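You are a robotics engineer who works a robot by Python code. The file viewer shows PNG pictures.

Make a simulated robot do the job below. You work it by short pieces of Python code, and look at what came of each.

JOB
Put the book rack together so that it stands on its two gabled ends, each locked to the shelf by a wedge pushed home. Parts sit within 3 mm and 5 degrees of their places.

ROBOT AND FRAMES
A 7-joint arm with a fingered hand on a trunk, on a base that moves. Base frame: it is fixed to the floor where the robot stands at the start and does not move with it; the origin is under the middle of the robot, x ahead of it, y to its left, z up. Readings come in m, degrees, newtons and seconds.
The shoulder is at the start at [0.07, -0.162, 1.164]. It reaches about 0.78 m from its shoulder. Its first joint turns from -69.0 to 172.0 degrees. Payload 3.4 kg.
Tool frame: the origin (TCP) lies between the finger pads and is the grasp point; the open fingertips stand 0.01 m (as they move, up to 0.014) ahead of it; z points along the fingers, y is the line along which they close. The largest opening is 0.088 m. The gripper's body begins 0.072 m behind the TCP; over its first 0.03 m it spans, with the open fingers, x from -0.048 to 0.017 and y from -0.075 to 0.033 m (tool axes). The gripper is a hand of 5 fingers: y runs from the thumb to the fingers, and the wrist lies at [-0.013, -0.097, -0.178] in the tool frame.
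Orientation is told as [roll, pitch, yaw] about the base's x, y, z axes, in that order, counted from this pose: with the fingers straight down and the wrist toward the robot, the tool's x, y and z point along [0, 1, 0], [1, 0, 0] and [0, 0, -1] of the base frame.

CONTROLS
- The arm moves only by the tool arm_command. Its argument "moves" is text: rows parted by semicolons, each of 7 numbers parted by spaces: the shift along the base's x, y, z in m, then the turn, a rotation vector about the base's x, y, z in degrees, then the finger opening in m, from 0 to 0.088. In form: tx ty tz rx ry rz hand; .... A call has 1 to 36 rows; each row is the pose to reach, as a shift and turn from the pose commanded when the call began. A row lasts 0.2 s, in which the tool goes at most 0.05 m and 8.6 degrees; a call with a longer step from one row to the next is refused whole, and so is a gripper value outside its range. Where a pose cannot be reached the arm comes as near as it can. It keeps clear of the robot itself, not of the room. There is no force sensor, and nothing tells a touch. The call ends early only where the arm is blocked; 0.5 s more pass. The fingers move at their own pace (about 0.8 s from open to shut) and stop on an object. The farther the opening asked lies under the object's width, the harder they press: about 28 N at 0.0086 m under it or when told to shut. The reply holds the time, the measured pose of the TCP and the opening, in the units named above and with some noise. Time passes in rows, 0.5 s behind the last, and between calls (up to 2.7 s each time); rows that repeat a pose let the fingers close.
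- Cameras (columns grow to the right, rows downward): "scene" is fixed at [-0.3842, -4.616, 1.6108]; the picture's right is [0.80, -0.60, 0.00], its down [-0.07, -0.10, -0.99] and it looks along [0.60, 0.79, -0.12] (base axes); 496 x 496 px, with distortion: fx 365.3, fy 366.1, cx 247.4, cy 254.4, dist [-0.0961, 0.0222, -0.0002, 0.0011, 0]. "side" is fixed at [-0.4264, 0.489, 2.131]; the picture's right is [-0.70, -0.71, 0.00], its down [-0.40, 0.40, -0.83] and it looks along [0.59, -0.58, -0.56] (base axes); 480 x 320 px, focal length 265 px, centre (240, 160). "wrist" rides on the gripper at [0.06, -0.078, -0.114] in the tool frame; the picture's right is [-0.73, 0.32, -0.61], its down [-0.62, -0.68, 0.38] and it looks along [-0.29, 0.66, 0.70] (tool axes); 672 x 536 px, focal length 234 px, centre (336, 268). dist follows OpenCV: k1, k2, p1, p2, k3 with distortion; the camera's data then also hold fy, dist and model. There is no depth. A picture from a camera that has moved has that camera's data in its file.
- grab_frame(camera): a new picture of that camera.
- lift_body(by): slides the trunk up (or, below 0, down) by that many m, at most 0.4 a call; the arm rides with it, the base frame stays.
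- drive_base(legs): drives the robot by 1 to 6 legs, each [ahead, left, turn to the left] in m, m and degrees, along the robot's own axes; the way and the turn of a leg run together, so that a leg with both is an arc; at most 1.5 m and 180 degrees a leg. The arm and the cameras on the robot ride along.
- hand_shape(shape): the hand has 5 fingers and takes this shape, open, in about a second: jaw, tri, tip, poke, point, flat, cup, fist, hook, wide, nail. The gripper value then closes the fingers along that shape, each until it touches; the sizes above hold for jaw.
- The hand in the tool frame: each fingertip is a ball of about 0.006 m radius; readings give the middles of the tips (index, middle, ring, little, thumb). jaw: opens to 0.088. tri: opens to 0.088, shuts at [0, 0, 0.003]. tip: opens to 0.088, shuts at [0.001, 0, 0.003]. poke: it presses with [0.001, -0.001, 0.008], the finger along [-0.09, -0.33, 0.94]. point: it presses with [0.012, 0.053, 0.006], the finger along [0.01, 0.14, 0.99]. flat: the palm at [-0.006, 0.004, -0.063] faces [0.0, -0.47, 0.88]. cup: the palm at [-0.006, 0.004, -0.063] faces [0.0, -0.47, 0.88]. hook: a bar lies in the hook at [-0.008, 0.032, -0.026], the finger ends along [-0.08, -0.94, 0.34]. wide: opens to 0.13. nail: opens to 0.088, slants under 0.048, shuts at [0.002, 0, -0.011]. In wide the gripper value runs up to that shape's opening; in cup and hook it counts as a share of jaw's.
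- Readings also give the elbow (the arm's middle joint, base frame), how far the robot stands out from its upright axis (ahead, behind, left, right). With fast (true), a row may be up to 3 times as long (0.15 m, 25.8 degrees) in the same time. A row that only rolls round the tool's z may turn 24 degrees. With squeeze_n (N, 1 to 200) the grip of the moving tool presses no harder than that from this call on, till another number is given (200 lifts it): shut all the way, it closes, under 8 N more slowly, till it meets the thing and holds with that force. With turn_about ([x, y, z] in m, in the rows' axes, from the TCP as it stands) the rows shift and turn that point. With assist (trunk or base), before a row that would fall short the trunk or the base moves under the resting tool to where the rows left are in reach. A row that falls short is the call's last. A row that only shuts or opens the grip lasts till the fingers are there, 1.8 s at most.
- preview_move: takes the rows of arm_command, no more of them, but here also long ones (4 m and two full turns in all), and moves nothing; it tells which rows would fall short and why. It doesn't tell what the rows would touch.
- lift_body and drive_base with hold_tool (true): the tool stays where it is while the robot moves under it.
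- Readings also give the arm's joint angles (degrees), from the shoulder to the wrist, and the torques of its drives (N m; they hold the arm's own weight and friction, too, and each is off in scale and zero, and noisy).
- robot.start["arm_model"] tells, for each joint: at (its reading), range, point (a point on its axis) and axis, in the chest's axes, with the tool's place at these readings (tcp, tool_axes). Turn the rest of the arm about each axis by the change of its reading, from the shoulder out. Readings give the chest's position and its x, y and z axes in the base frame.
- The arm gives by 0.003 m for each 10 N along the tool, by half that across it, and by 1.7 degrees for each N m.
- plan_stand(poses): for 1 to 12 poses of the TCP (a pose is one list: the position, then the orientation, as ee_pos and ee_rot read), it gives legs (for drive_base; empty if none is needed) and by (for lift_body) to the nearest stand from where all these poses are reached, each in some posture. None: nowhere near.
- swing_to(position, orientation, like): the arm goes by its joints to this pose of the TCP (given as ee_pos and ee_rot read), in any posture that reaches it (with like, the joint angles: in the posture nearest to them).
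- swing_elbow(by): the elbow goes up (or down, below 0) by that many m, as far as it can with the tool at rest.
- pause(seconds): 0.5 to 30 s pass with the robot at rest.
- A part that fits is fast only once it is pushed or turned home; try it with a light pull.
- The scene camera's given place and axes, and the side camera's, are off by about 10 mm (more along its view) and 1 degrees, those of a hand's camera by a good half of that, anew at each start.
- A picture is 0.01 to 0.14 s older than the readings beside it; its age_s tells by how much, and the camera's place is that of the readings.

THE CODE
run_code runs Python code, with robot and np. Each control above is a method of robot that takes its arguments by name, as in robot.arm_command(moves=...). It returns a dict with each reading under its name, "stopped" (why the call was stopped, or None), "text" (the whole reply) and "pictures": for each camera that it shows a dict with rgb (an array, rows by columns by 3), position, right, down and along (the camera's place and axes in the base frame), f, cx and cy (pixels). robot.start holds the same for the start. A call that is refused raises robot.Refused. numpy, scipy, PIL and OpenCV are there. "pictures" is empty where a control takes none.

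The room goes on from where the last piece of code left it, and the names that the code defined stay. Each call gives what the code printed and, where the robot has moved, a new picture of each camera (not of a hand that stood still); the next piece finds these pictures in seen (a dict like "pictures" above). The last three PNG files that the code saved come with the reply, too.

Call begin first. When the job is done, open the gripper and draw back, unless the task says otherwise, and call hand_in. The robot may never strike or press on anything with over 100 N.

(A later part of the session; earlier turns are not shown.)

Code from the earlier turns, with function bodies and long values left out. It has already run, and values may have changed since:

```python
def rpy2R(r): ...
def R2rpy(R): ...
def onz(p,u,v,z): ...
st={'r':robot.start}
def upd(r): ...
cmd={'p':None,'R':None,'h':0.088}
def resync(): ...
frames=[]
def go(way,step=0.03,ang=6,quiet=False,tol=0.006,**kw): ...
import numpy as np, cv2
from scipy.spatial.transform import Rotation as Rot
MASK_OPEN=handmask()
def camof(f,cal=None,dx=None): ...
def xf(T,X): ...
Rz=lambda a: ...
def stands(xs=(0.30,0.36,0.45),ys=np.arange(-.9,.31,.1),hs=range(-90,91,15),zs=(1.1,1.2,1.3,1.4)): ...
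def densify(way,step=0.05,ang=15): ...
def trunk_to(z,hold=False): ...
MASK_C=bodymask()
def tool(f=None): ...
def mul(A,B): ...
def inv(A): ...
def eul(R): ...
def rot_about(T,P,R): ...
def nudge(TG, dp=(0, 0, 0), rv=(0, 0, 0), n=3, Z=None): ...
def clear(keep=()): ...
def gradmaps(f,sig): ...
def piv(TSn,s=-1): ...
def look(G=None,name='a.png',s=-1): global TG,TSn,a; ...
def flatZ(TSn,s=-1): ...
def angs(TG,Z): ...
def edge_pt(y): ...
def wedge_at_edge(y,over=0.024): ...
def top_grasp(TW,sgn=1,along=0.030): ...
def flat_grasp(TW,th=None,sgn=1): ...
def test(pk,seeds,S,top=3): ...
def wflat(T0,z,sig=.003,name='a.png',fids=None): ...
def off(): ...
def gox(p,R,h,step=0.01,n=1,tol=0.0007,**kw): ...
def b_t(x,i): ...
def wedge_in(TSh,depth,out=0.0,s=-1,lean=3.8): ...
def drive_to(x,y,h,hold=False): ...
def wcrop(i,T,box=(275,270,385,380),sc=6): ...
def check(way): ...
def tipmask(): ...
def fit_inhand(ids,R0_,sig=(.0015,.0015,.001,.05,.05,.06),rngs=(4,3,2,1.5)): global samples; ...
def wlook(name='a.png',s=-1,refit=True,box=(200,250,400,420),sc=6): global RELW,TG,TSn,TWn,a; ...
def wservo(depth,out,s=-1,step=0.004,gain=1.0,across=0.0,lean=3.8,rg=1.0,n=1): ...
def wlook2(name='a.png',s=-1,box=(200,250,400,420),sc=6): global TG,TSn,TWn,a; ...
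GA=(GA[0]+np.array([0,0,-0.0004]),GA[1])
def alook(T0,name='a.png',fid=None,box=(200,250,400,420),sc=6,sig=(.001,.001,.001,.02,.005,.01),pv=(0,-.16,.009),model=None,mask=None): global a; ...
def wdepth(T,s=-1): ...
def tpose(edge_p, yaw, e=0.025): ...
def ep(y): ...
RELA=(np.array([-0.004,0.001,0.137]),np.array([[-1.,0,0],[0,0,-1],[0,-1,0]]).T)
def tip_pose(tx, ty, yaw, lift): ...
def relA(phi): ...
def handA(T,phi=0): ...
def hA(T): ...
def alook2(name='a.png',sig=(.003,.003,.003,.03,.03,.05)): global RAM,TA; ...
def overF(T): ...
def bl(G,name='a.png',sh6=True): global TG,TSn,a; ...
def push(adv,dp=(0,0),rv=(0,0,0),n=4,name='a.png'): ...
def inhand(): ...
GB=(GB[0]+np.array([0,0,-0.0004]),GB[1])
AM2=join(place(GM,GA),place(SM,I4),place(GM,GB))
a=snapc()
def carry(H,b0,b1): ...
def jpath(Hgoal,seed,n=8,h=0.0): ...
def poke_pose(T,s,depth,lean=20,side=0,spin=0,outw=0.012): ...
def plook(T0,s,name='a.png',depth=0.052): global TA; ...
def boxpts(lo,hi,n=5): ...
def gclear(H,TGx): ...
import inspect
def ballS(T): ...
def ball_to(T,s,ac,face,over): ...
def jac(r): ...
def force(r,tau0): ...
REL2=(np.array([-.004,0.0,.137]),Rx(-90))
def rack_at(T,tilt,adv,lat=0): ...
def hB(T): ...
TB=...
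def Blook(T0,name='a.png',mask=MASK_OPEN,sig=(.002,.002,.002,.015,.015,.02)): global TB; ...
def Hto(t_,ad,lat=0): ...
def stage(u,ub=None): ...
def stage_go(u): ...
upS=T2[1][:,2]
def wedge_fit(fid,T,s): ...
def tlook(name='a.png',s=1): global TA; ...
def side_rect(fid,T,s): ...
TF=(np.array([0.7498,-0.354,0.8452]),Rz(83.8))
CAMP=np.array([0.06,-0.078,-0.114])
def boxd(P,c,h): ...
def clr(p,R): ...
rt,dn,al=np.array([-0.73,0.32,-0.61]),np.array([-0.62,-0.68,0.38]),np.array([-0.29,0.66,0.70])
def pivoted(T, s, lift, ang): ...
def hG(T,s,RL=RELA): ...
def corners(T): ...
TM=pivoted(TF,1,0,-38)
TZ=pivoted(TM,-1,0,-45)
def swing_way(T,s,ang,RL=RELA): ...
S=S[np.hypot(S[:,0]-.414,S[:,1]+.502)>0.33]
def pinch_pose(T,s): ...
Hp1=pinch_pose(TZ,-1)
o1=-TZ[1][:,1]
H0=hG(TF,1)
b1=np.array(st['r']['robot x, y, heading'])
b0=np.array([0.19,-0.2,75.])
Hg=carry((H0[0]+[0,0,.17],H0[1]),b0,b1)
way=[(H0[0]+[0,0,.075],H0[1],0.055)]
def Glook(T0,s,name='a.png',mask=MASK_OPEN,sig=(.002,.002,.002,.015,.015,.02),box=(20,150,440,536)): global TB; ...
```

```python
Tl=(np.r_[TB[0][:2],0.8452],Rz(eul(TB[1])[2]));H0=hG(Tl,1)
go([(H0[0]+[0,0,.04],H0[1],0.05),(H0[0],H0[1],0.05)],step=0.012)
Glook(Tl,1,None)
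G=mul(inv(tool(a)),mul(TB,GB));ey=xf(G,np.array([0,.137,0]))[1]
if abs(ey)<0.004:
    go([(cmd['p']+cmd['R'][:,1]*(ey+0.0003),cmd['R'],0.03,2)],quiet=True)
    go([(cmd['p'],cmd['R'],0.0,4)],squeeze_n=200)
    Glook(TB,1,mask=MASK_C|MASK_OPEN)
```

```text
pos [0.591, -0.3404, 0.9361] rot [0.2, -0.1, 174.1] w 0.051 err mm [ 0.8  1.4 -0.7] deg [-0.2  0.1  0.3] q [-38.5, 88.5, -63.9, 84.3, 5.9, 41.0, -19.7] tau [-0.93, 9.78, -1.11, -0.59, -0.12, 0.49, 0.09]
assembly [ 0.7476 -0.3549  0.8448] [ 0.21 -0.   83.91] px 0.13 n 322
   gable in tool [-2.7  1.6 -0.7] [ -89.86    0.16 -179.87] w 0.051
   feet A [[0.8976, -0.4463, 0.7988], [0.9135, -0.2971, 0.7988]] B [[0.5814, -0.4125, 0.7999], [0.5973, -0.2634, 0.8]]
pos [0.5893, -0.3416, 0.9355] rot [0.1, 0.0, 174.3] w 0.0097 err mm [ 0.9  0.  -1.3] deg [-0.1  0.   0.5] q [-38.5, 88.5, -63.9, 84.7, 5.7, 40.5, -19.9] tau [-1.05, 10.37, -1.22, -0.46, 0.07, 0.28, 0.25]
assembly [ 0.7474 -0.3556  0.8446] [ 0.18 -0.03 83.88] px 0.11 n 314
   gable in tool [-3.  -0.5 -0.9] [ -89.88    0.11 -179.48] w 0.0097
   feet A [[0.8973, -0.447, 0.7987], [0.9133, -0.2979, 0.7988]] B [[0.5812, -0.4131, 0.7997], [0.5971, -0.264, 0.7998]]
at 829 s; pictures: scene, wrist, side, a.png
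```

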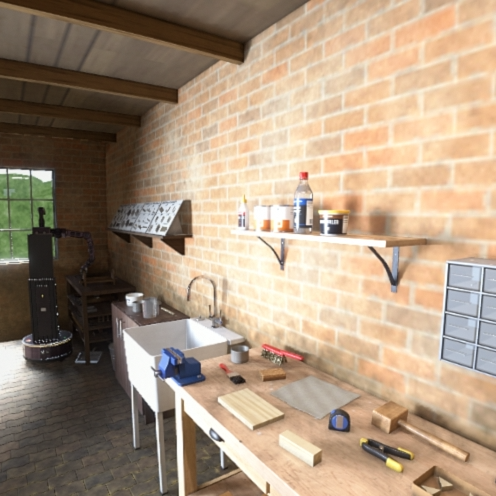

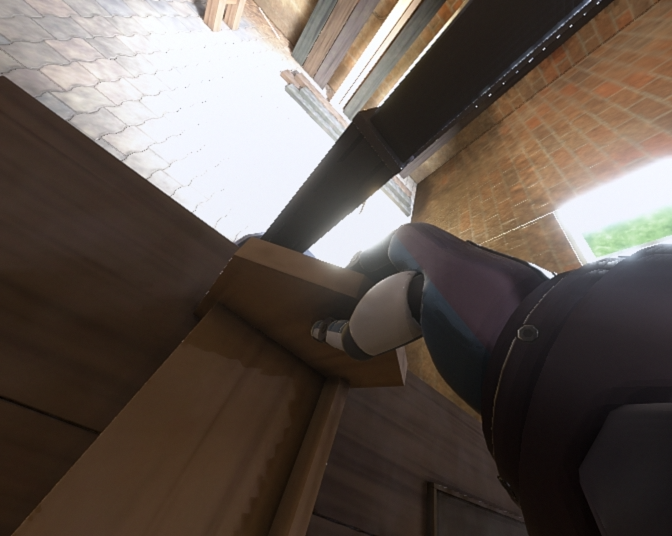

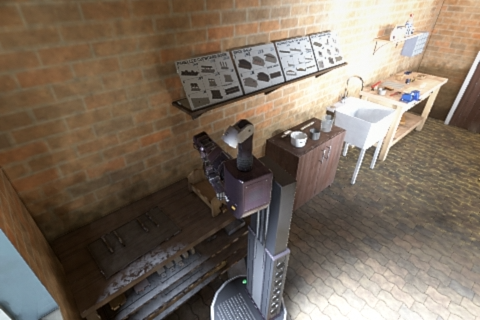

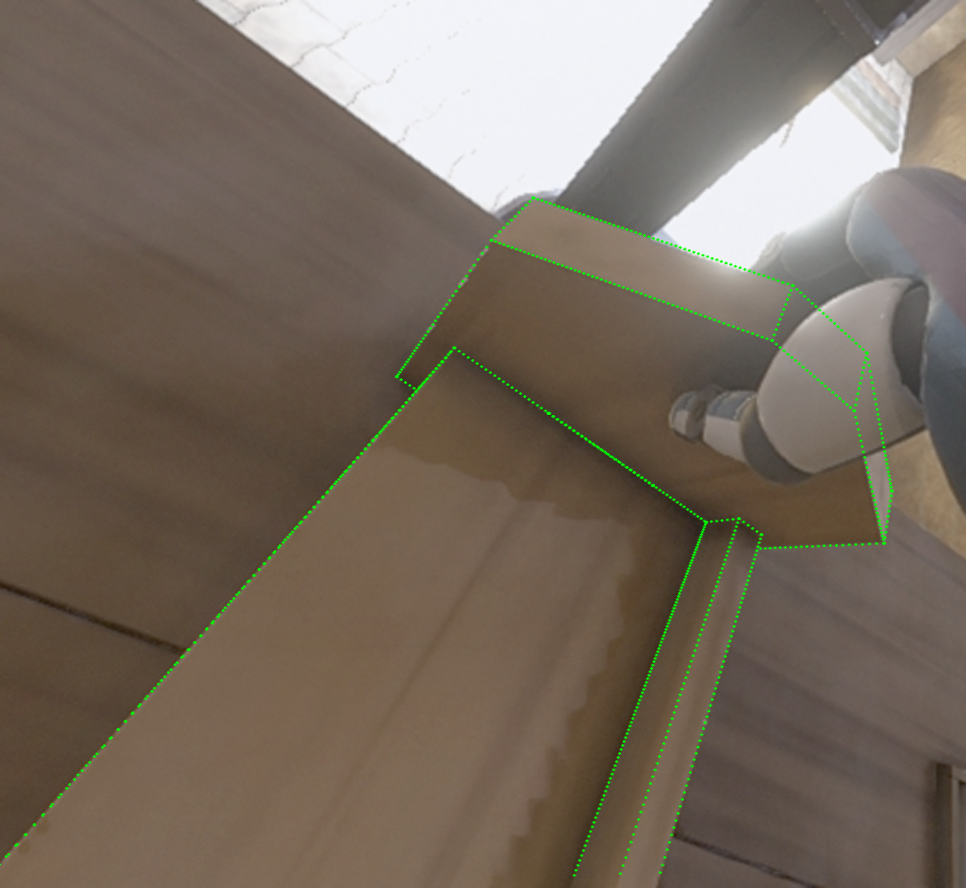

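```python
Tl=(np.r_[TB[0][:2],0.8452],Rz(eul(TB[1])[2]));HREL=mul(inv(Tl),(cmd['p'].copy(),cmd['R'].copy()))
def Hsw(s,l,a_): H=mul(pivoted(Tl,s,l,a_),HREL);return (H[0],H[1],0.0)
go([Hsw(1,1.5,0)],step=0.003,quiet=True);Glook(pivoted(Tl,1,1.2,0),1,None,mask=MASK_C|MASK_OPEN)
go([Hsw(1,1.5,a_) for a_ in np.linspace(0,-19,11)[1:]],step=0.007)
Glook(pivoted(Tl,1,1.2,-19),1,mask=MASK_C|MASK_OPEN,sig=(.003,.003,.003,.02,.02,.04))
```

```text
assembly [ 0.7486 -0.3557  0.8497] [ 1.84 -0.1  83.74] px 0.10 n 308
   gable in tool [-2.9 -0.4 -0.5] [ -89.47    0.12 -179.55] w 0.0094
   feet A [[0.897, -0.4473, 0.7991], [0.9133, -0.2982, 0.7993]] B [[0.581, -0.4127, 0.8093], [0.5974, -0.2636, 0.8096]]
pos [0.6212, -0.2405, 0.9455] rot [0.3, -1.7, 155.1] w 0.009 err mm [2.2 1.2 0.2] deg [-0.2  0.3  0.3] q [-32.3, 91.0, -57.5, 84.4, 8.4, 44.9, 2.3] tau [-0.23, 12.09, -0.18, 0.13, 0.32, 1.13, 0.18]
assembly [ 0.7632 -0.3054  0.8494] [ 1.64  0.04 64.46] px 0.18 n 303
   gable in tool [-3.1 -0.8 -0.4] [ -90.1     0.25 -179.38] w 0.009
   feet A [[0.8731, -0.4411, 0.7996], [0.9377, -0.3057, 0.7994]] B [[0.5863, -0.304, 0.8087], [0.6509, -0.1686, 0.8086]]
at 835 s; pictures: scene, wrist, side, a.png
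```

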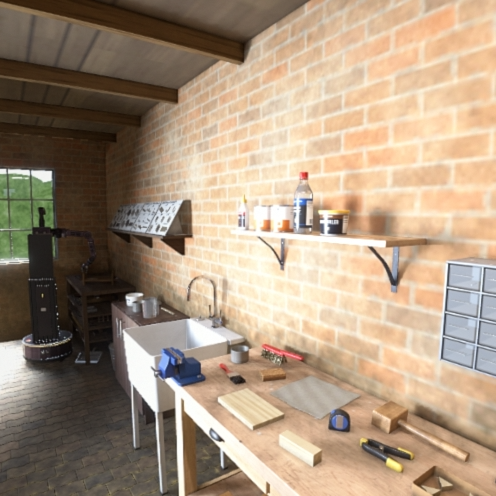

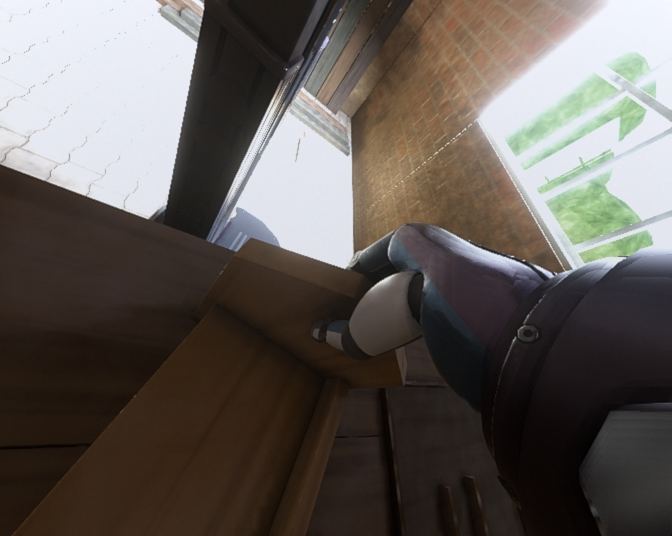

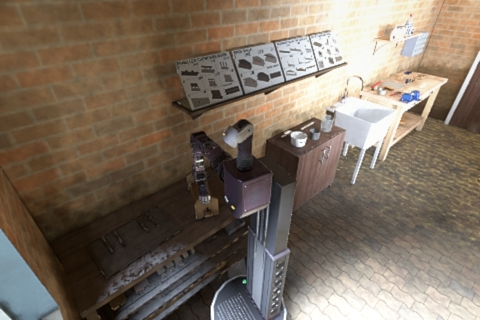

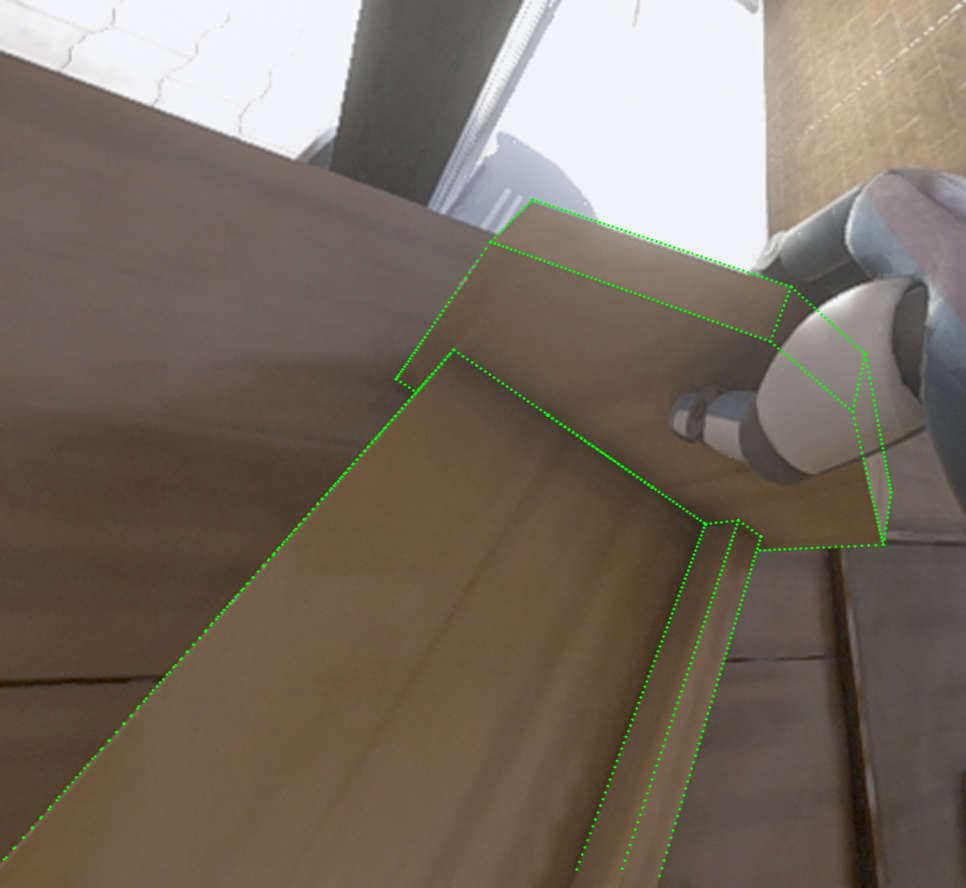

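```python
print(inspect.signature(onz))
cam=camof(frames[a])
try: print([np.round(onz(cam,u,v,0.8),3) for u,v in ((380,392),(398,530))])
except Exception as e: print(e)
print(corners(pivoted(Tl,1,0,-36)))
go([Hsw(1,1.5,a_) for a_ in np.linspace(-19,-36,10)[1:]],step=0.007)
Glook(pivoted(Tl,1,1.5,-36.3),1,None,mask=MASK_C|MASK_OPEN,sig=(.003,.003,.003,.02,.02,.04))
go([Hsw(1,l,-36) for l in (1.0,0.5,0.1,-0.1)],step=0.002,quiet=True)
Glook(pivoted(Tl,1,0,-36.3),1,mask=MASK_C|MASK_OPEN,sig=(.003,.003,.003,.02,.02,.04))
```

```text
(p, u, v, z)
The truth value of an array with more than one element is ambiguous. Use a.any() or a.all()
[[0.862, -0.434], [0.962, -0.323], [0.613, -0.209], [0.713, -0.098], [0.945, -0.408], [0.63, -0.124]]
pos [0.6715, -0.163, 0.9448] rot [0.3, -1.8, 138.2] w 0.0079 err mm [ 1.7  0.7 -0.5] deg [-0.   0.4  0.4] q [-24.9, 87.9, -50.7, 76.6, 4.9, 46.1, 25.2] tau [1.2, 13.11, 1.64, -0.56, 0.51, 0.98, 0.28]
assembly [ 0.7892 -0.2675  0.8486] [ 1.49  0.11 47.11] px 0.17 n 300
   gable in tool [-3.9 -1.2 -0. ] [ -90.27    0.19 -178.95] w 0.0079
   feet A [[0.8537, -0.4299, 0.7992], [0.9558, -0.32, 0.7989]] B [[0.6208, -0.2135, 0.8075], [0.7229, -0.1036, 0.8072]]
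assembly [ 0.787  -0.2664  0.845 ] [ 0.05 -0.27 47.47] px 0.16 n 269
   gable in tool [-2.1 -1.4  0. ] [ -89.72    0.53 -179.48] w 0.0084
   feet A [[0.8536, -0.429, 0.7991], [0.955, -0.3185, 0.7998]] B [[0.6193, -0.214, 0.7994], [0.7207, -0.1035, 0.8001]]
at 841 s; pictures: scene, wrist, side, a.png
```

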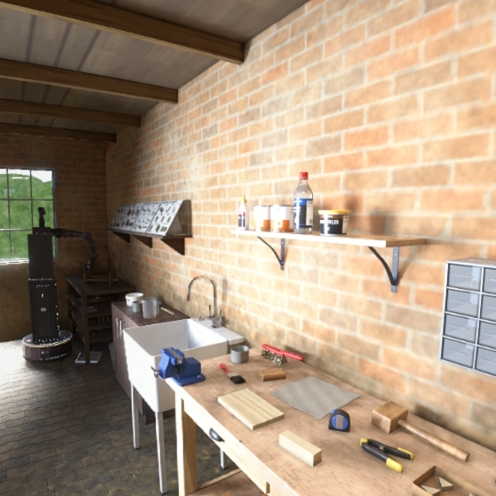

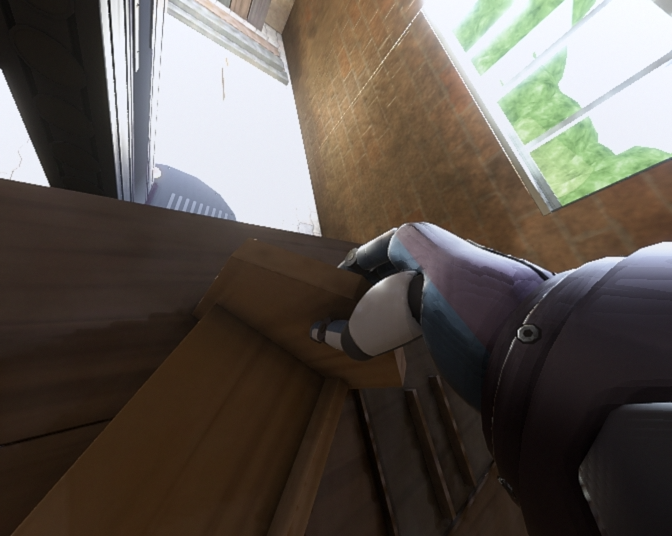

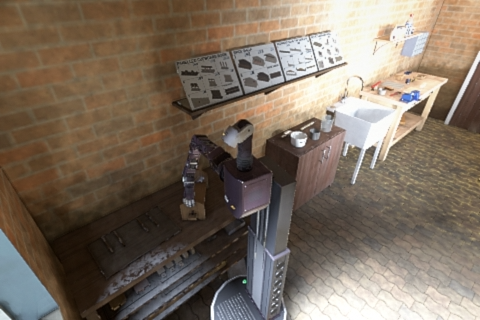

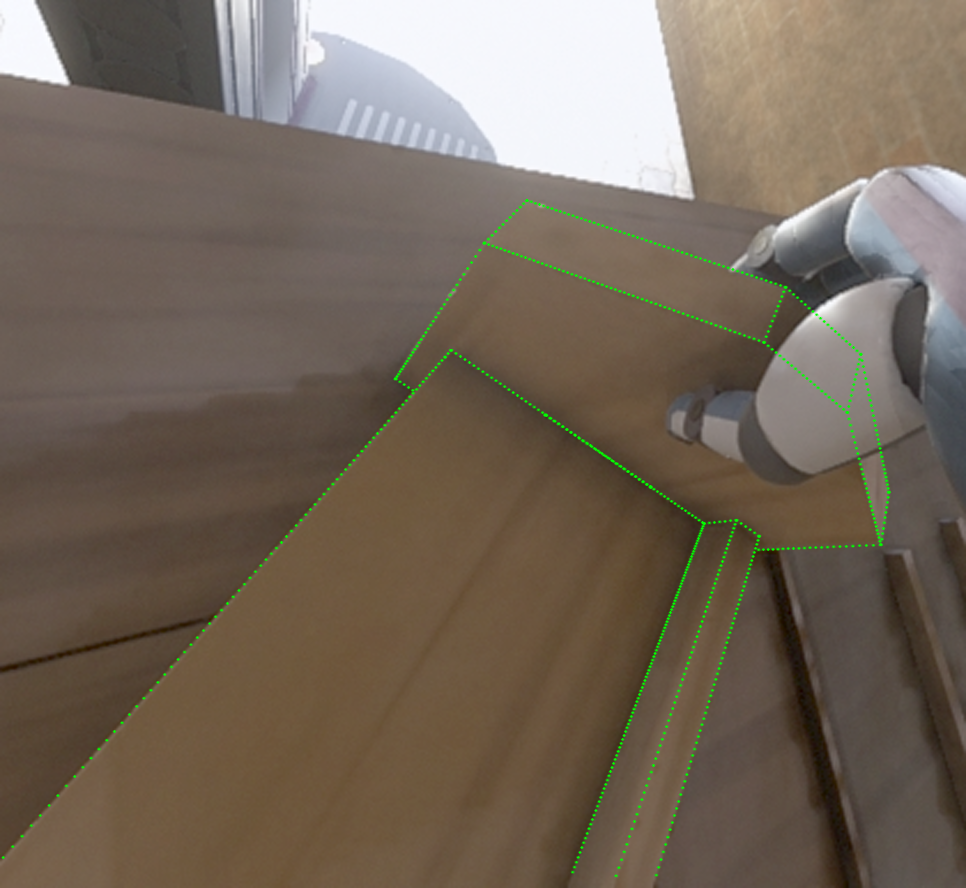

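```python
go([(cmd['p'],cmd['R'],0.02,2),(cmd['p'],cmd['R'],0.055,3)],quiet=True)
go([(cmd['p']+[0,0,.05],cmd['R'],0.055),(cmd['p']+[0,0,.12],cmd['R'],0.055)],step=0.02)
Glook(TB,1,None)
TM=(np.r_[TB[0][:2],0.8452],Rz(eul(TB[1])[2]))
def nray(p,rp,u,v):
    R=rpy2R(rp);d=R@(al+rt*(u-336)/234+dn*(v-268)/234);return np.array(p)+R@CAMP,d/np.linalg.norm(d)
def tri2(rs):
    A_=sum(np.eye(3)-np.outer(d,d) for o,d in rs);b_=sum((np.eye(3)-np.outer(d,d))@o for o,d in rs);return np.linalg.solve(A_,b_)
print('bracket low tip',tri2([nray([0.448,-0.3151,1.1463],[0.2,-9.6,-2.7],469,147),nray([0.4348,-0.3177,0.9581],[0,-9.6,-2.6],551,76),nray([0.5706,-0.3299,1.0544],[-0.3,-0.3,-3],587,80)]))
o,d=nray([0.448,-0.3151,1.1463],[0.2,-9.6,-2.7],583,100);print([np.round(o+d*(z-o[2])/d[2],3) for z in (1.38,1.40,1.42)])
o,d=nray([0.448,-0.3151,1.1463],[0.2,-9.6,-2.7],498,32);print('shelf back corner',np.round(o+d*(1.11-o[0])/d[0],3))
HA0=hG(TM,-1);print(HA0[0],R2rpy(HA0[1]),'wrist',xf(HA0,np.array([-.013,-.097,-.178])))
```

```text
pos [0.668, -0.1608, 1.055] rot [0.3, 0.2, 138.0] w 0.0552 err mm [ 1.2  0.3 -1.2] deg [-0.3  0.1  0.2] q [-24.3, 112.0, -63.5, 96.8, 27.8, 47.7, 11.4] tau [1.91, 10.92, 0.44, -1.36, 0.01, 0.51, 0.08]
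assembly [ 0.7871 -0.2662  0.8443] [ 0.23 -0.12 47.48] px 0.13 n 462
   gable in tool [ -2.7   0.1 118.2] [ -89.61    0.38 -179.48] w 0.0552
   feet A [[0.8536, -0.4287, 0.7981], [0.9549, -0.3182, 0.7984]] B [[0.6192, -0.2138, 0.7994], [0.7206, -0.1032, 0.7997]]
bracket low tip [ 1.0769 -0.5178  1.2722]
[array([ 0.763, -0.45 ,  1.38 ]), array([ 0.824, -0.48 ,  1.4  ]), array([ 0.885, -0.51 ,  1.42 ])]
shelf back corner [ 1.11  -0.372  1.427]
[ 0.9061 -0.3698  0.9368] [  0.     0.   -42.52] wrist [ 0.8258 -0.3139  1.1148]
at 845 s; pictures: scene, wrist, side
```

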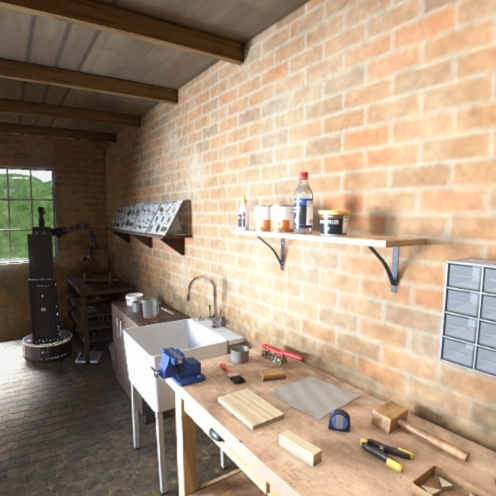

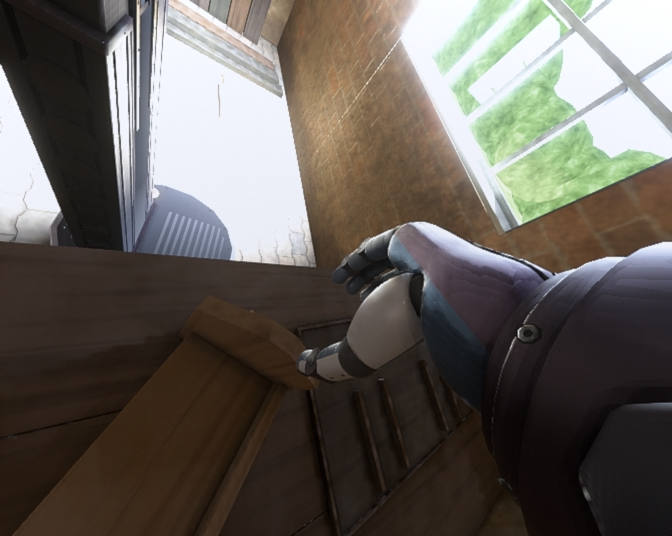

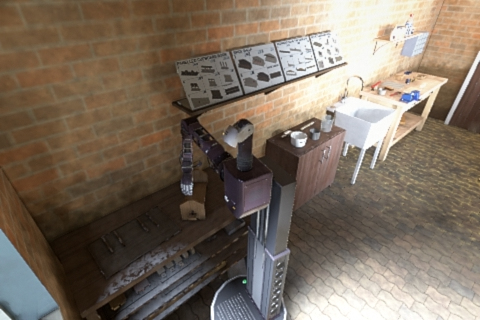

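```python
way=[(np.array([0.66,-0.25,1.10]),rpy2R([0,0,195]),0.055),(np.array([0.73,-0.32,1.16]),rpy2R([0,0,255]),0.055)]
check(way)
go(way,step=0.04,ang=7)
trunk_to(1.30)
way=[(np.array([0.83,-0.35,1.05]),rpy2R([0,0,290]),0.055),(HA0[0]+[0,0,.08],HA0[1],0.055)]
check(way+[(w[0],w[1],0) for w in swing_way(TM,-1,-46)[1:]])
```

```text
[ 0.19 -0.2  74.6   1.4 ] margin 19 elbow z 1.48 [ -6. 109. -73.  97.  15.  45.  21.] [-11. 128. -76. 106. -58.  45. -31.]
[[ -6. 109. -73.  97.  15.  45.  21.]
 [ -6. 110. -73.  95.   4.  50.  18.]
 [ -6. 112. -73.  95.  -6.  54.  13.]
 [ -7. 114. -73.  97. -15.  56.   7.]
 [ -8. 117. -72. 100. -24.  55.   0.]
 [-10. 119. -71. 100. -30.  56.  -6.]
 [-12. 121. -71. 101. -36.  55. -13.]
 [-13. 124. -71. 102. -43.  53. -19.]
 [-12. 126. -73. 104. -50.  49. -26.]
 [-11. 128. -76. 106. -58.  45. -31.]]
every row is in reach
pos [0.731, -0.3188, 1.1593] rot [0.4, 0.1, -104.9] w 0.0552 err mm [ 1.   1.2 -0.7] deg [-0.  -0.4  0.1] q [-28.8, 132.3, -73.4, 107.2, -38.7, 33.5, -44.8] tau [2.31, 10.59, -1.56, -2.08, -0.1, 0.32, 0.09]
t 851.4 pos [0.731, -0.3186, 1.0558] rot [0.4, 0.0, -105.0] w 0.0552 stopped None 
  q [-29.5, 132.8, -73.7, 107.1, -36.9, 33.4, -46.3] tau [2.26, 9.75, -1.56, -2.15, -0.21, 0.26, 0.08] elbow [0.6233, -0.1433, 1.4571] base [0.1891, -0.2013, 74.6]
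[ 0.19 -0.2  74.6   1.3 ] margin 18 elbow z 1.31 [-14. 129. -75. 106. -55.  43. -33.] [ -15.  120. -108.  110. -116.    4.    3.]
[[ -14.  129.  -75.  106.  -55.   43.  -33.]
 [  -7.  122.  -82.   92.  -75.   32.  -54.]
 [  -1.  104.  -91.   68.  -79.   14.  -78.]
 [  -8.  101.  -90.   72. -100.   14.  -47.]
 [  -8.  104. -102.   90. -115.   14.   -9.]
 [  -5.  104. -109.  101. -125.   14.   16.]]
every row is in reach
at 851 s; pictures: scene, wrist, side
```

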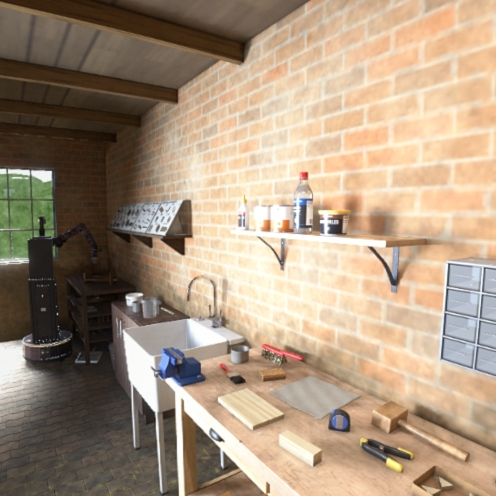

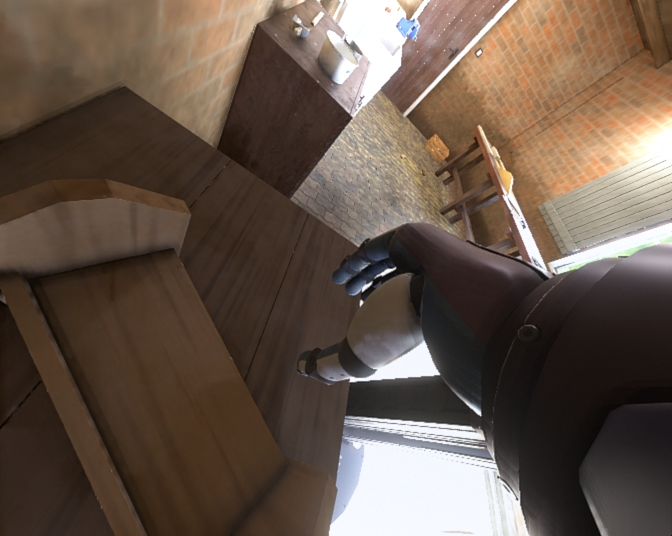

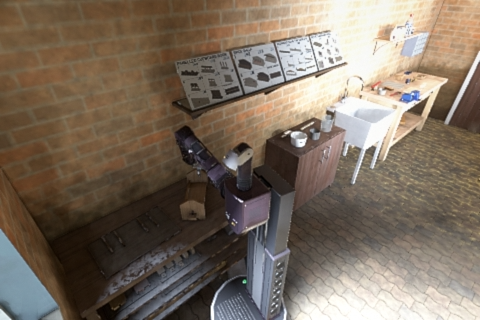

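```python
go(way,step=0.03)
Glook(TM,-1)
print(st['r']['elbow'])
```

```text
pos [0.9058, -0.3721, 1.0181] rot [-0.4, 0.1, -42.3] w 0.0552 err mm [-0.3 -2.3  1.3] deg [-0.2  0.3  0.2] q [-9.5, 111.6, -88.3, 73.5, -62.3, 11.3, -91.2] tau [0.09, 14.97, -1.24, -3.95, 0.03, 0.01, 0.01]
assembly [ 0.7896 -0.2667  0.8455] [ 0.13 -0.22 47.45] px 0.09 n 555
   gable in tool [-0.6  2.1 81.2] [ -90.03   -0.69 -179.77] w 0.0552
   feet A [[0.856, -0.4293, 0.7995], [0.9575, -0.3188, 0.8]] B [[0.6218, -0.2142, 0.8002], [0.7232, -0.1037, 0.8007]]
[0.6515, -0.2413, 1.3824]
at 854 s; pictures: scene, wrist, side, a.png
```

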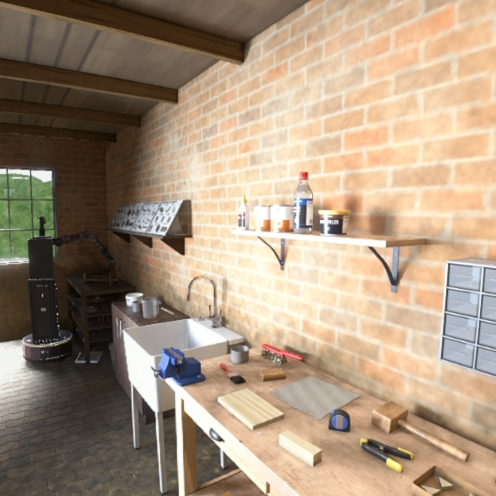

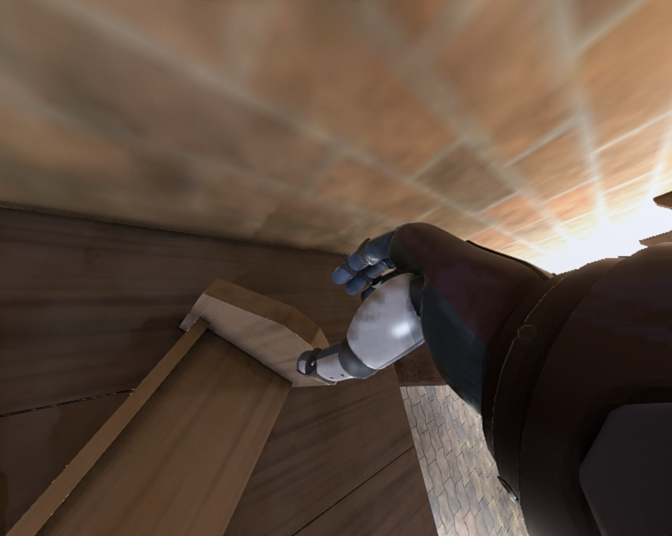

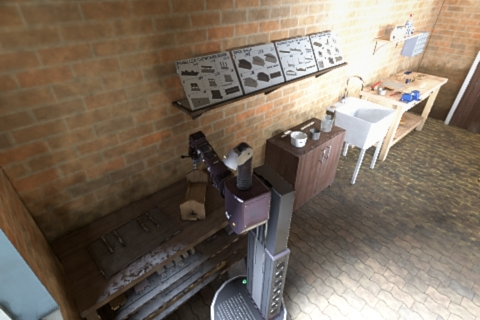

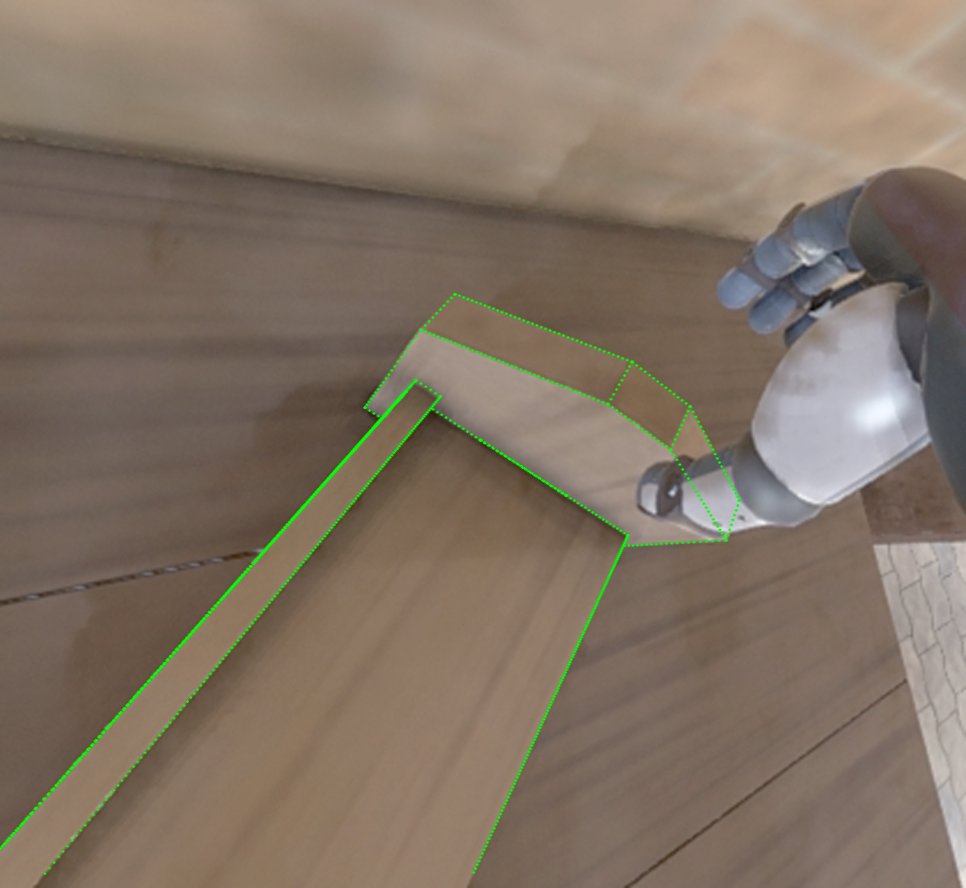

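```python
Tl=(np.r_[TB[0][:2],0.8452],Rz(eul(TB[1])[2]));H0=hG(Tl,-1)
go([(H0[0]+[0,0,.04],H0[1],0.05),(H0[0],H0[1],0.05)],step=0.012)
Glook(Tl,-1,None)
G=mul(inv(tool(a)),mul(TB,GA));ey=xf(G,np.array([0,.137,0]))[1]
if abs(ey)<0.004:
    go([(cmd['p']+cmd['R'][:,1]*(ey+0.0003),cmd['R'],0.03,2)],quiet=True)
    go([(cmd['p'],cmd['R'],0.0,4)],squeeze_n=200)
    Glook(TB,-1,mask=MASK_C|MASK_OPEN)
    Tl=(np.r_[TB[0][:2],0.8452],Rz(eul(TB[1])[2]));HREL=mul(inv(Tl),(cmd['p'].copy(),cmd['R'].copy()))
    check([Hsw(-1,1.5,a_) for a_ in np.linspace(0,-46,7)]);print(corners(pivoted(Tl,-1,0,-46)))
```

```text
pos [0.9092, -0.3715, 0.9376] rot [-0.5, -0.1, -42.6] w 0.0504 err mm [ 0.7 -1.1  0.8] deg [-0.4  0.3 -0.1] q [-21.5, 98.4, -76.3, 62.5, -74.3, 11.2, -77.8] tau [0.38, 13.62, -1.11, -3.52, -0.01, 0.01, 0.07]
assembly [ 0.7902 -0.2669  0.844 ] [-0.04  0.19 47.39] px 0.18 n 401
   gable in tool [-3.3 -0.4  2.1] [ -90.     -0.31 -179.94] w 0.0504
   feet A [[0.8564, -0.4299, 0.799], [0.9579, -0.3195, 0.7985]] B [[0.6223, -0.2146, 0.7987], [0.7239, -0.1042, 0.7982]]
pos [0.9078, -0.3719, 0.9387] rot [-0.5, -0.1, -42.0] w 0.0076 err mm [-0.6 -1.5  1.9] deg [-0.4  0.3  0.5] q [-22.1, 98.7, -76.0, 63.1, -75.5, 10.7, -76.5] tau [0.79, 13.44, -0.05, -2.54, 0.23, -0.09, 0.17]
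assembly [ 0.7886 -0.2666  0.8452] [-0.27  0.01 47.58] px 0.14 n 386
   gable in tool [-2.5 -1.1  1.7] [ -89.77   -0.5  -179.62] w 0.0076
   feet A [[0.8555, -0.4293, 0.8005], [0.9567, -0.3186, 0.8005]] B [[0.6208, -0.2148, 0.7991], [0.722, -0.1041, 0.7991]]
[ 0.19 -0.2  74.6   1.3 ] margin 40 elbow z 1.31 [-11.  97. -83.  61. -77.  13. -78.] [  -7.  106. -107.  102. -122.   16.   12.]
[[ -11.   97.  -83.   61.  -77.   13.  -78.]
 [ -13.   99.  -82.   65.  -91.   14.  -63.]
 [ -14.  101.  -86.   71.  -96.   13.  -49.]
 [ -14.  102.  -91.   77. -102.   12.  -34.]
 [ -12.  103.  -96.   83. -109.   13.  -21.]
 [ -10.  104. -100.   89. -114.   14.   -9.]
 [  -8.  105. -104.   96. -118.   15.    2.]
 [  -7.  106. -107.  102. -122.   16.   12.]]
every row is in reach
[[0.605, -0.488], [0.755, -0.484], [0.596, -0.152], [0.746, -0.148], [0.682, -0.53], [0.67, -0.106]]
at 860 s; pictures: scene, wrist, side, a.png
```

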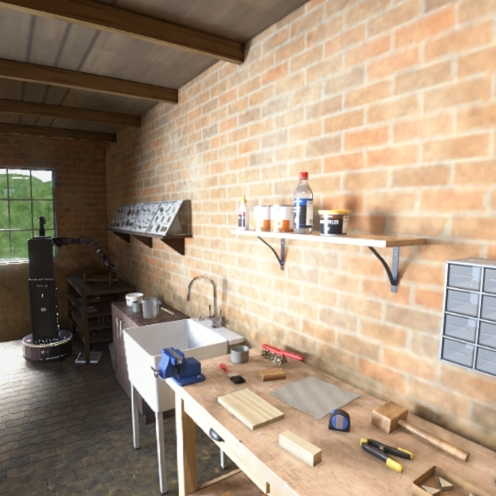

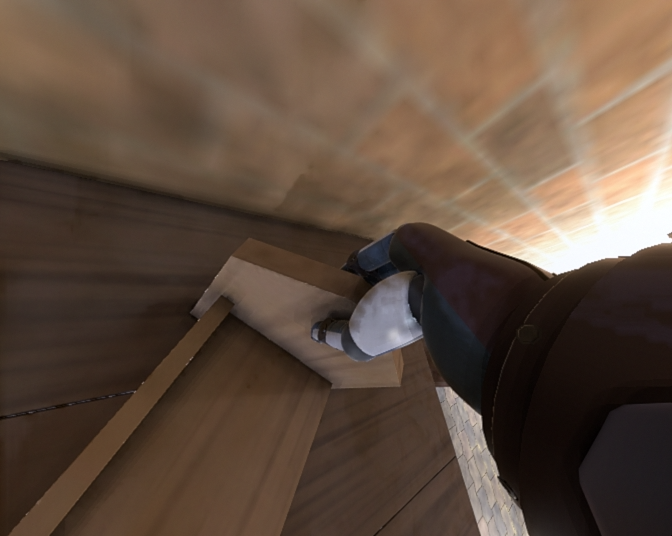

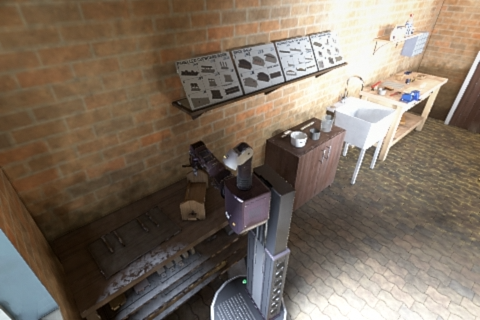

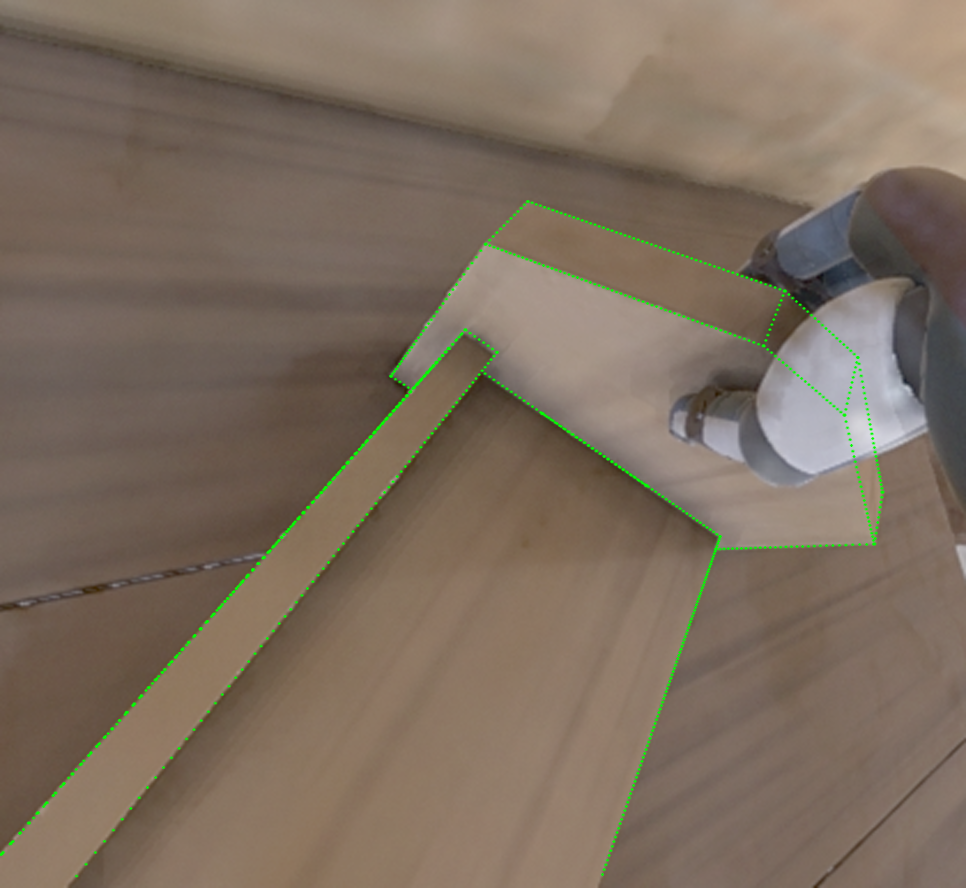

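```python
go([Hsw(-1,1.5,0)],step=0.003,quiet=True);Glook(pivoted(Tl,-1,1.4,0),-1,None,mask=MASK_C|MASK_OPEN)
go([Hsw(-1,1.5,a_) for a_ in np.linspace(0,-24,13)[1:]],step=0.007)
Glook(pivoted(Tl,-1,1.4,-24),-1,mask=MASK_C|MASK_OPEN,sig=(.003,.003,.003,.02,.02,.04))
```

```text
assembly [ 0.7879 -0.2639  0.8478] [-1.2   0.03 47.63] px 0.13 n 388
   gable in tool [-2.5 -1.2  2.3] [ -89.99   -0.41 -179.8 ] w 0.0073
   feet A [[0.8555, -0.4271, 0.8058], [0.9566, -0.3162, 0.8057]] B [[0.6206, -0.2128, 0.7991], [0.7217, -0.102, 0.799]]
pos [0.8001, -0.4455, 0.9468] rot [-0.2, -1.2, -66.2] w 0.0066 err mm [-0.6 -0.3  1.5] deg [0.2 0.3 0.3] q [-21.8, 104.5, -90.3, 85.6, -116.2, 9.8, -9.9] tau [-1.41, 16.06, -3.61, -2.95, 0.16, 1.04, 0.25]
assembly [ 0.734  -0.302   0.8489] [-1.2   0.05 23.95] px 0.15 n 386
   gable in tool [-2.5 -1.5  2.9] [-89.96  -0.25 179.9 ] w 0.0066
   feet A [[0.7304, -0.4786, 0.8069], [0.8674, -0.4177, 0.8068]] B [[0.6013, -0.188, 0.8002], [0.7384, -0.1271, 0.8001]]
at 867 s; pictures: scene, wrist, side, a.png
```

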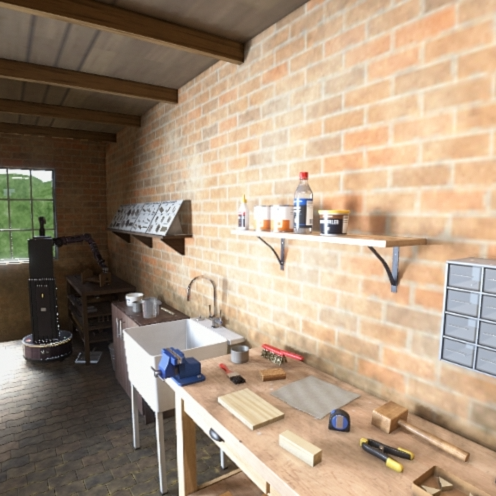

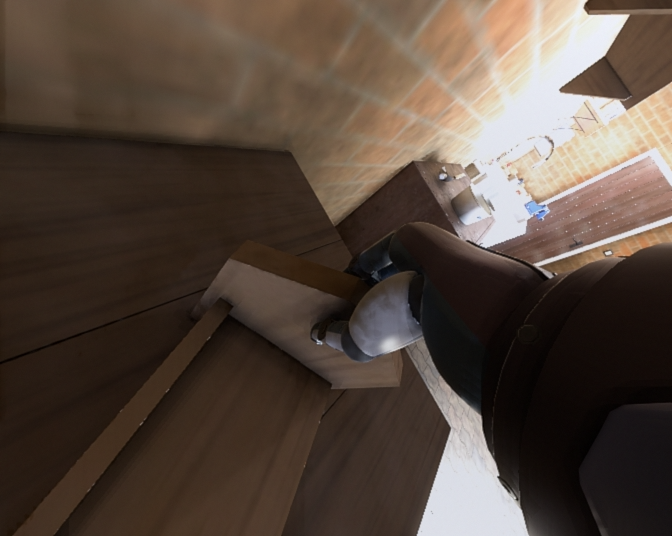

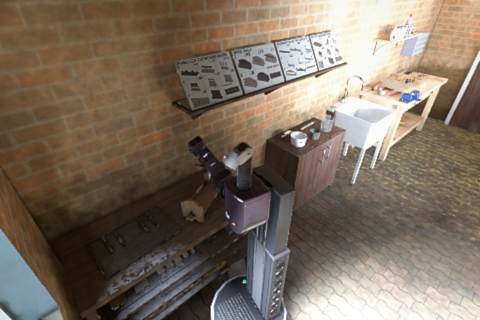

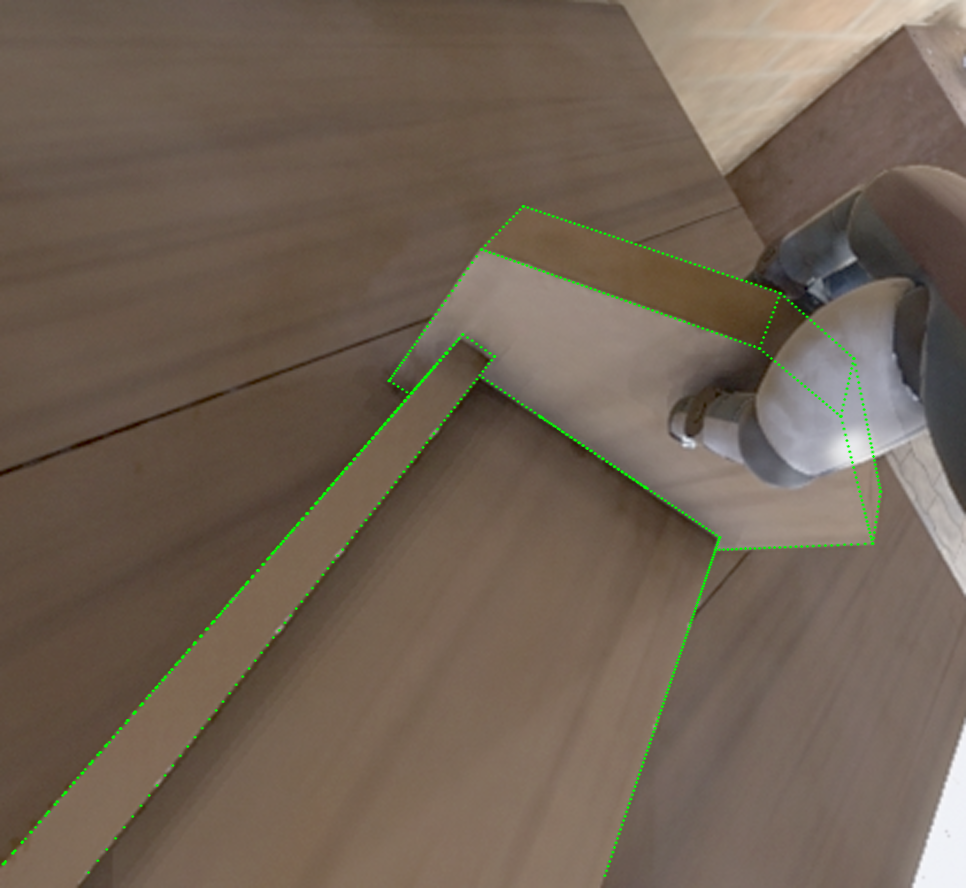

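```python
go([Hsw(-1,1.5,a_) for a_ in np.linspace(-24,-47,13)[1:]],step=0.007)
Glook(pivoted(Tl,-1,1.2,-46.7),-1,None,mask=MASK_C|MASK_OPEN,sig=(.003,.003,.003,.02,.02,.04))
go([Hsw(-1,l,-47) for l in (1.0,0.5,0.2,0.0)],step=0.002,quiet=True)
Glook(pivoted(Tl,-1,0,-46.7),-1,None,mask=MASK_C|MASK_OPEN,sig=(.003,.003,.003,.02,.02,.04))
if abs(eul(TB[1])[0])<0.4:
    go([(cmd['p'],cmd['R'],0.02,2),(cmd['p'],cmd['R'],0.055,3)],quiet=True)
    go([(cmd['p']+[0,0,.05],cmd['R'],0.055),(cmd['p']+[0,0,.12],cmd['R'],0.055)],step=0.02)
    Glook(TB,-1)
```

```text
pos [0.6769, -0.473, 0.9462] rot [-0.4, -1.4, -89.2] w 0.0066 err mm [-1.8 -0.   0.9] deg [0.1 0.4 0.3] q [-8.9, 106.6, -105.7, 103.9, -124.6, 15.3, 15.9] tau [-4.06, 14.63, -4.07, -2.06, 0.42, 1.15, 0.2]
assembly [ 0.6707 -0.3155  0.8479] [-1.26  0.18  1.41] px 0.19 n 382
   gable in tool [-2.4 -1.5  3.2] [-90.1   -0.34 179.41] w 0.0066
   feet A [[0.5995, -0.4773, 0.8062], [0.7495, -0.4736, 0.8058]] B [[0.5917, -0.1594, 0.7993], [0.7417, -0.1558, 0.7988]]
assembly [ 0.6722 -0.316   0.8443] [0.05 0.1  1.25] px 0.15 n 384
   gable in tool [-2.4 -1.4  3.2] [-89.93  -0.24 179.41] w 0.0067
   feet A [[0.6006, -0.4766, 0.7989], [0.7505, -0.4733, 0.7987]] B [[0.5936, -0.1586, 0.7992], [0.7436, -0.1553, 0.799]]
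pos [0.6779, -0.4767, 1.0583] rot [-0.3, 0.1, -89.6] w 0.0565 err mm [-0.9 -0.   1.5] deg [ 0.1  0.3 -0. ] q [-19.7, 123.0, -107.9, 112.1, -122.4, -0.6, 9.9] tau [-1.78, 11.12, -3.06, -1.9, 0.08, 0.37, 0.09]
assembly [ 0.6721 -0.3164  0.845 ] [0.09 0.02 1.32] px 0.11 n 585
   gable in tool [ -1.9  -0.7 122.3] [-89.97  -0.35 179.1 ] w 0.0565
   feet A [[0.6008, -0.477, 0.7994], [0.7508, -0.4736, 0.7993]] B [[0.5935, -0.1591, 0.7998], [0.7434, -0.1557, 0.7998]]
at 879 s; pictures: scene, wrist, side, a.png
```

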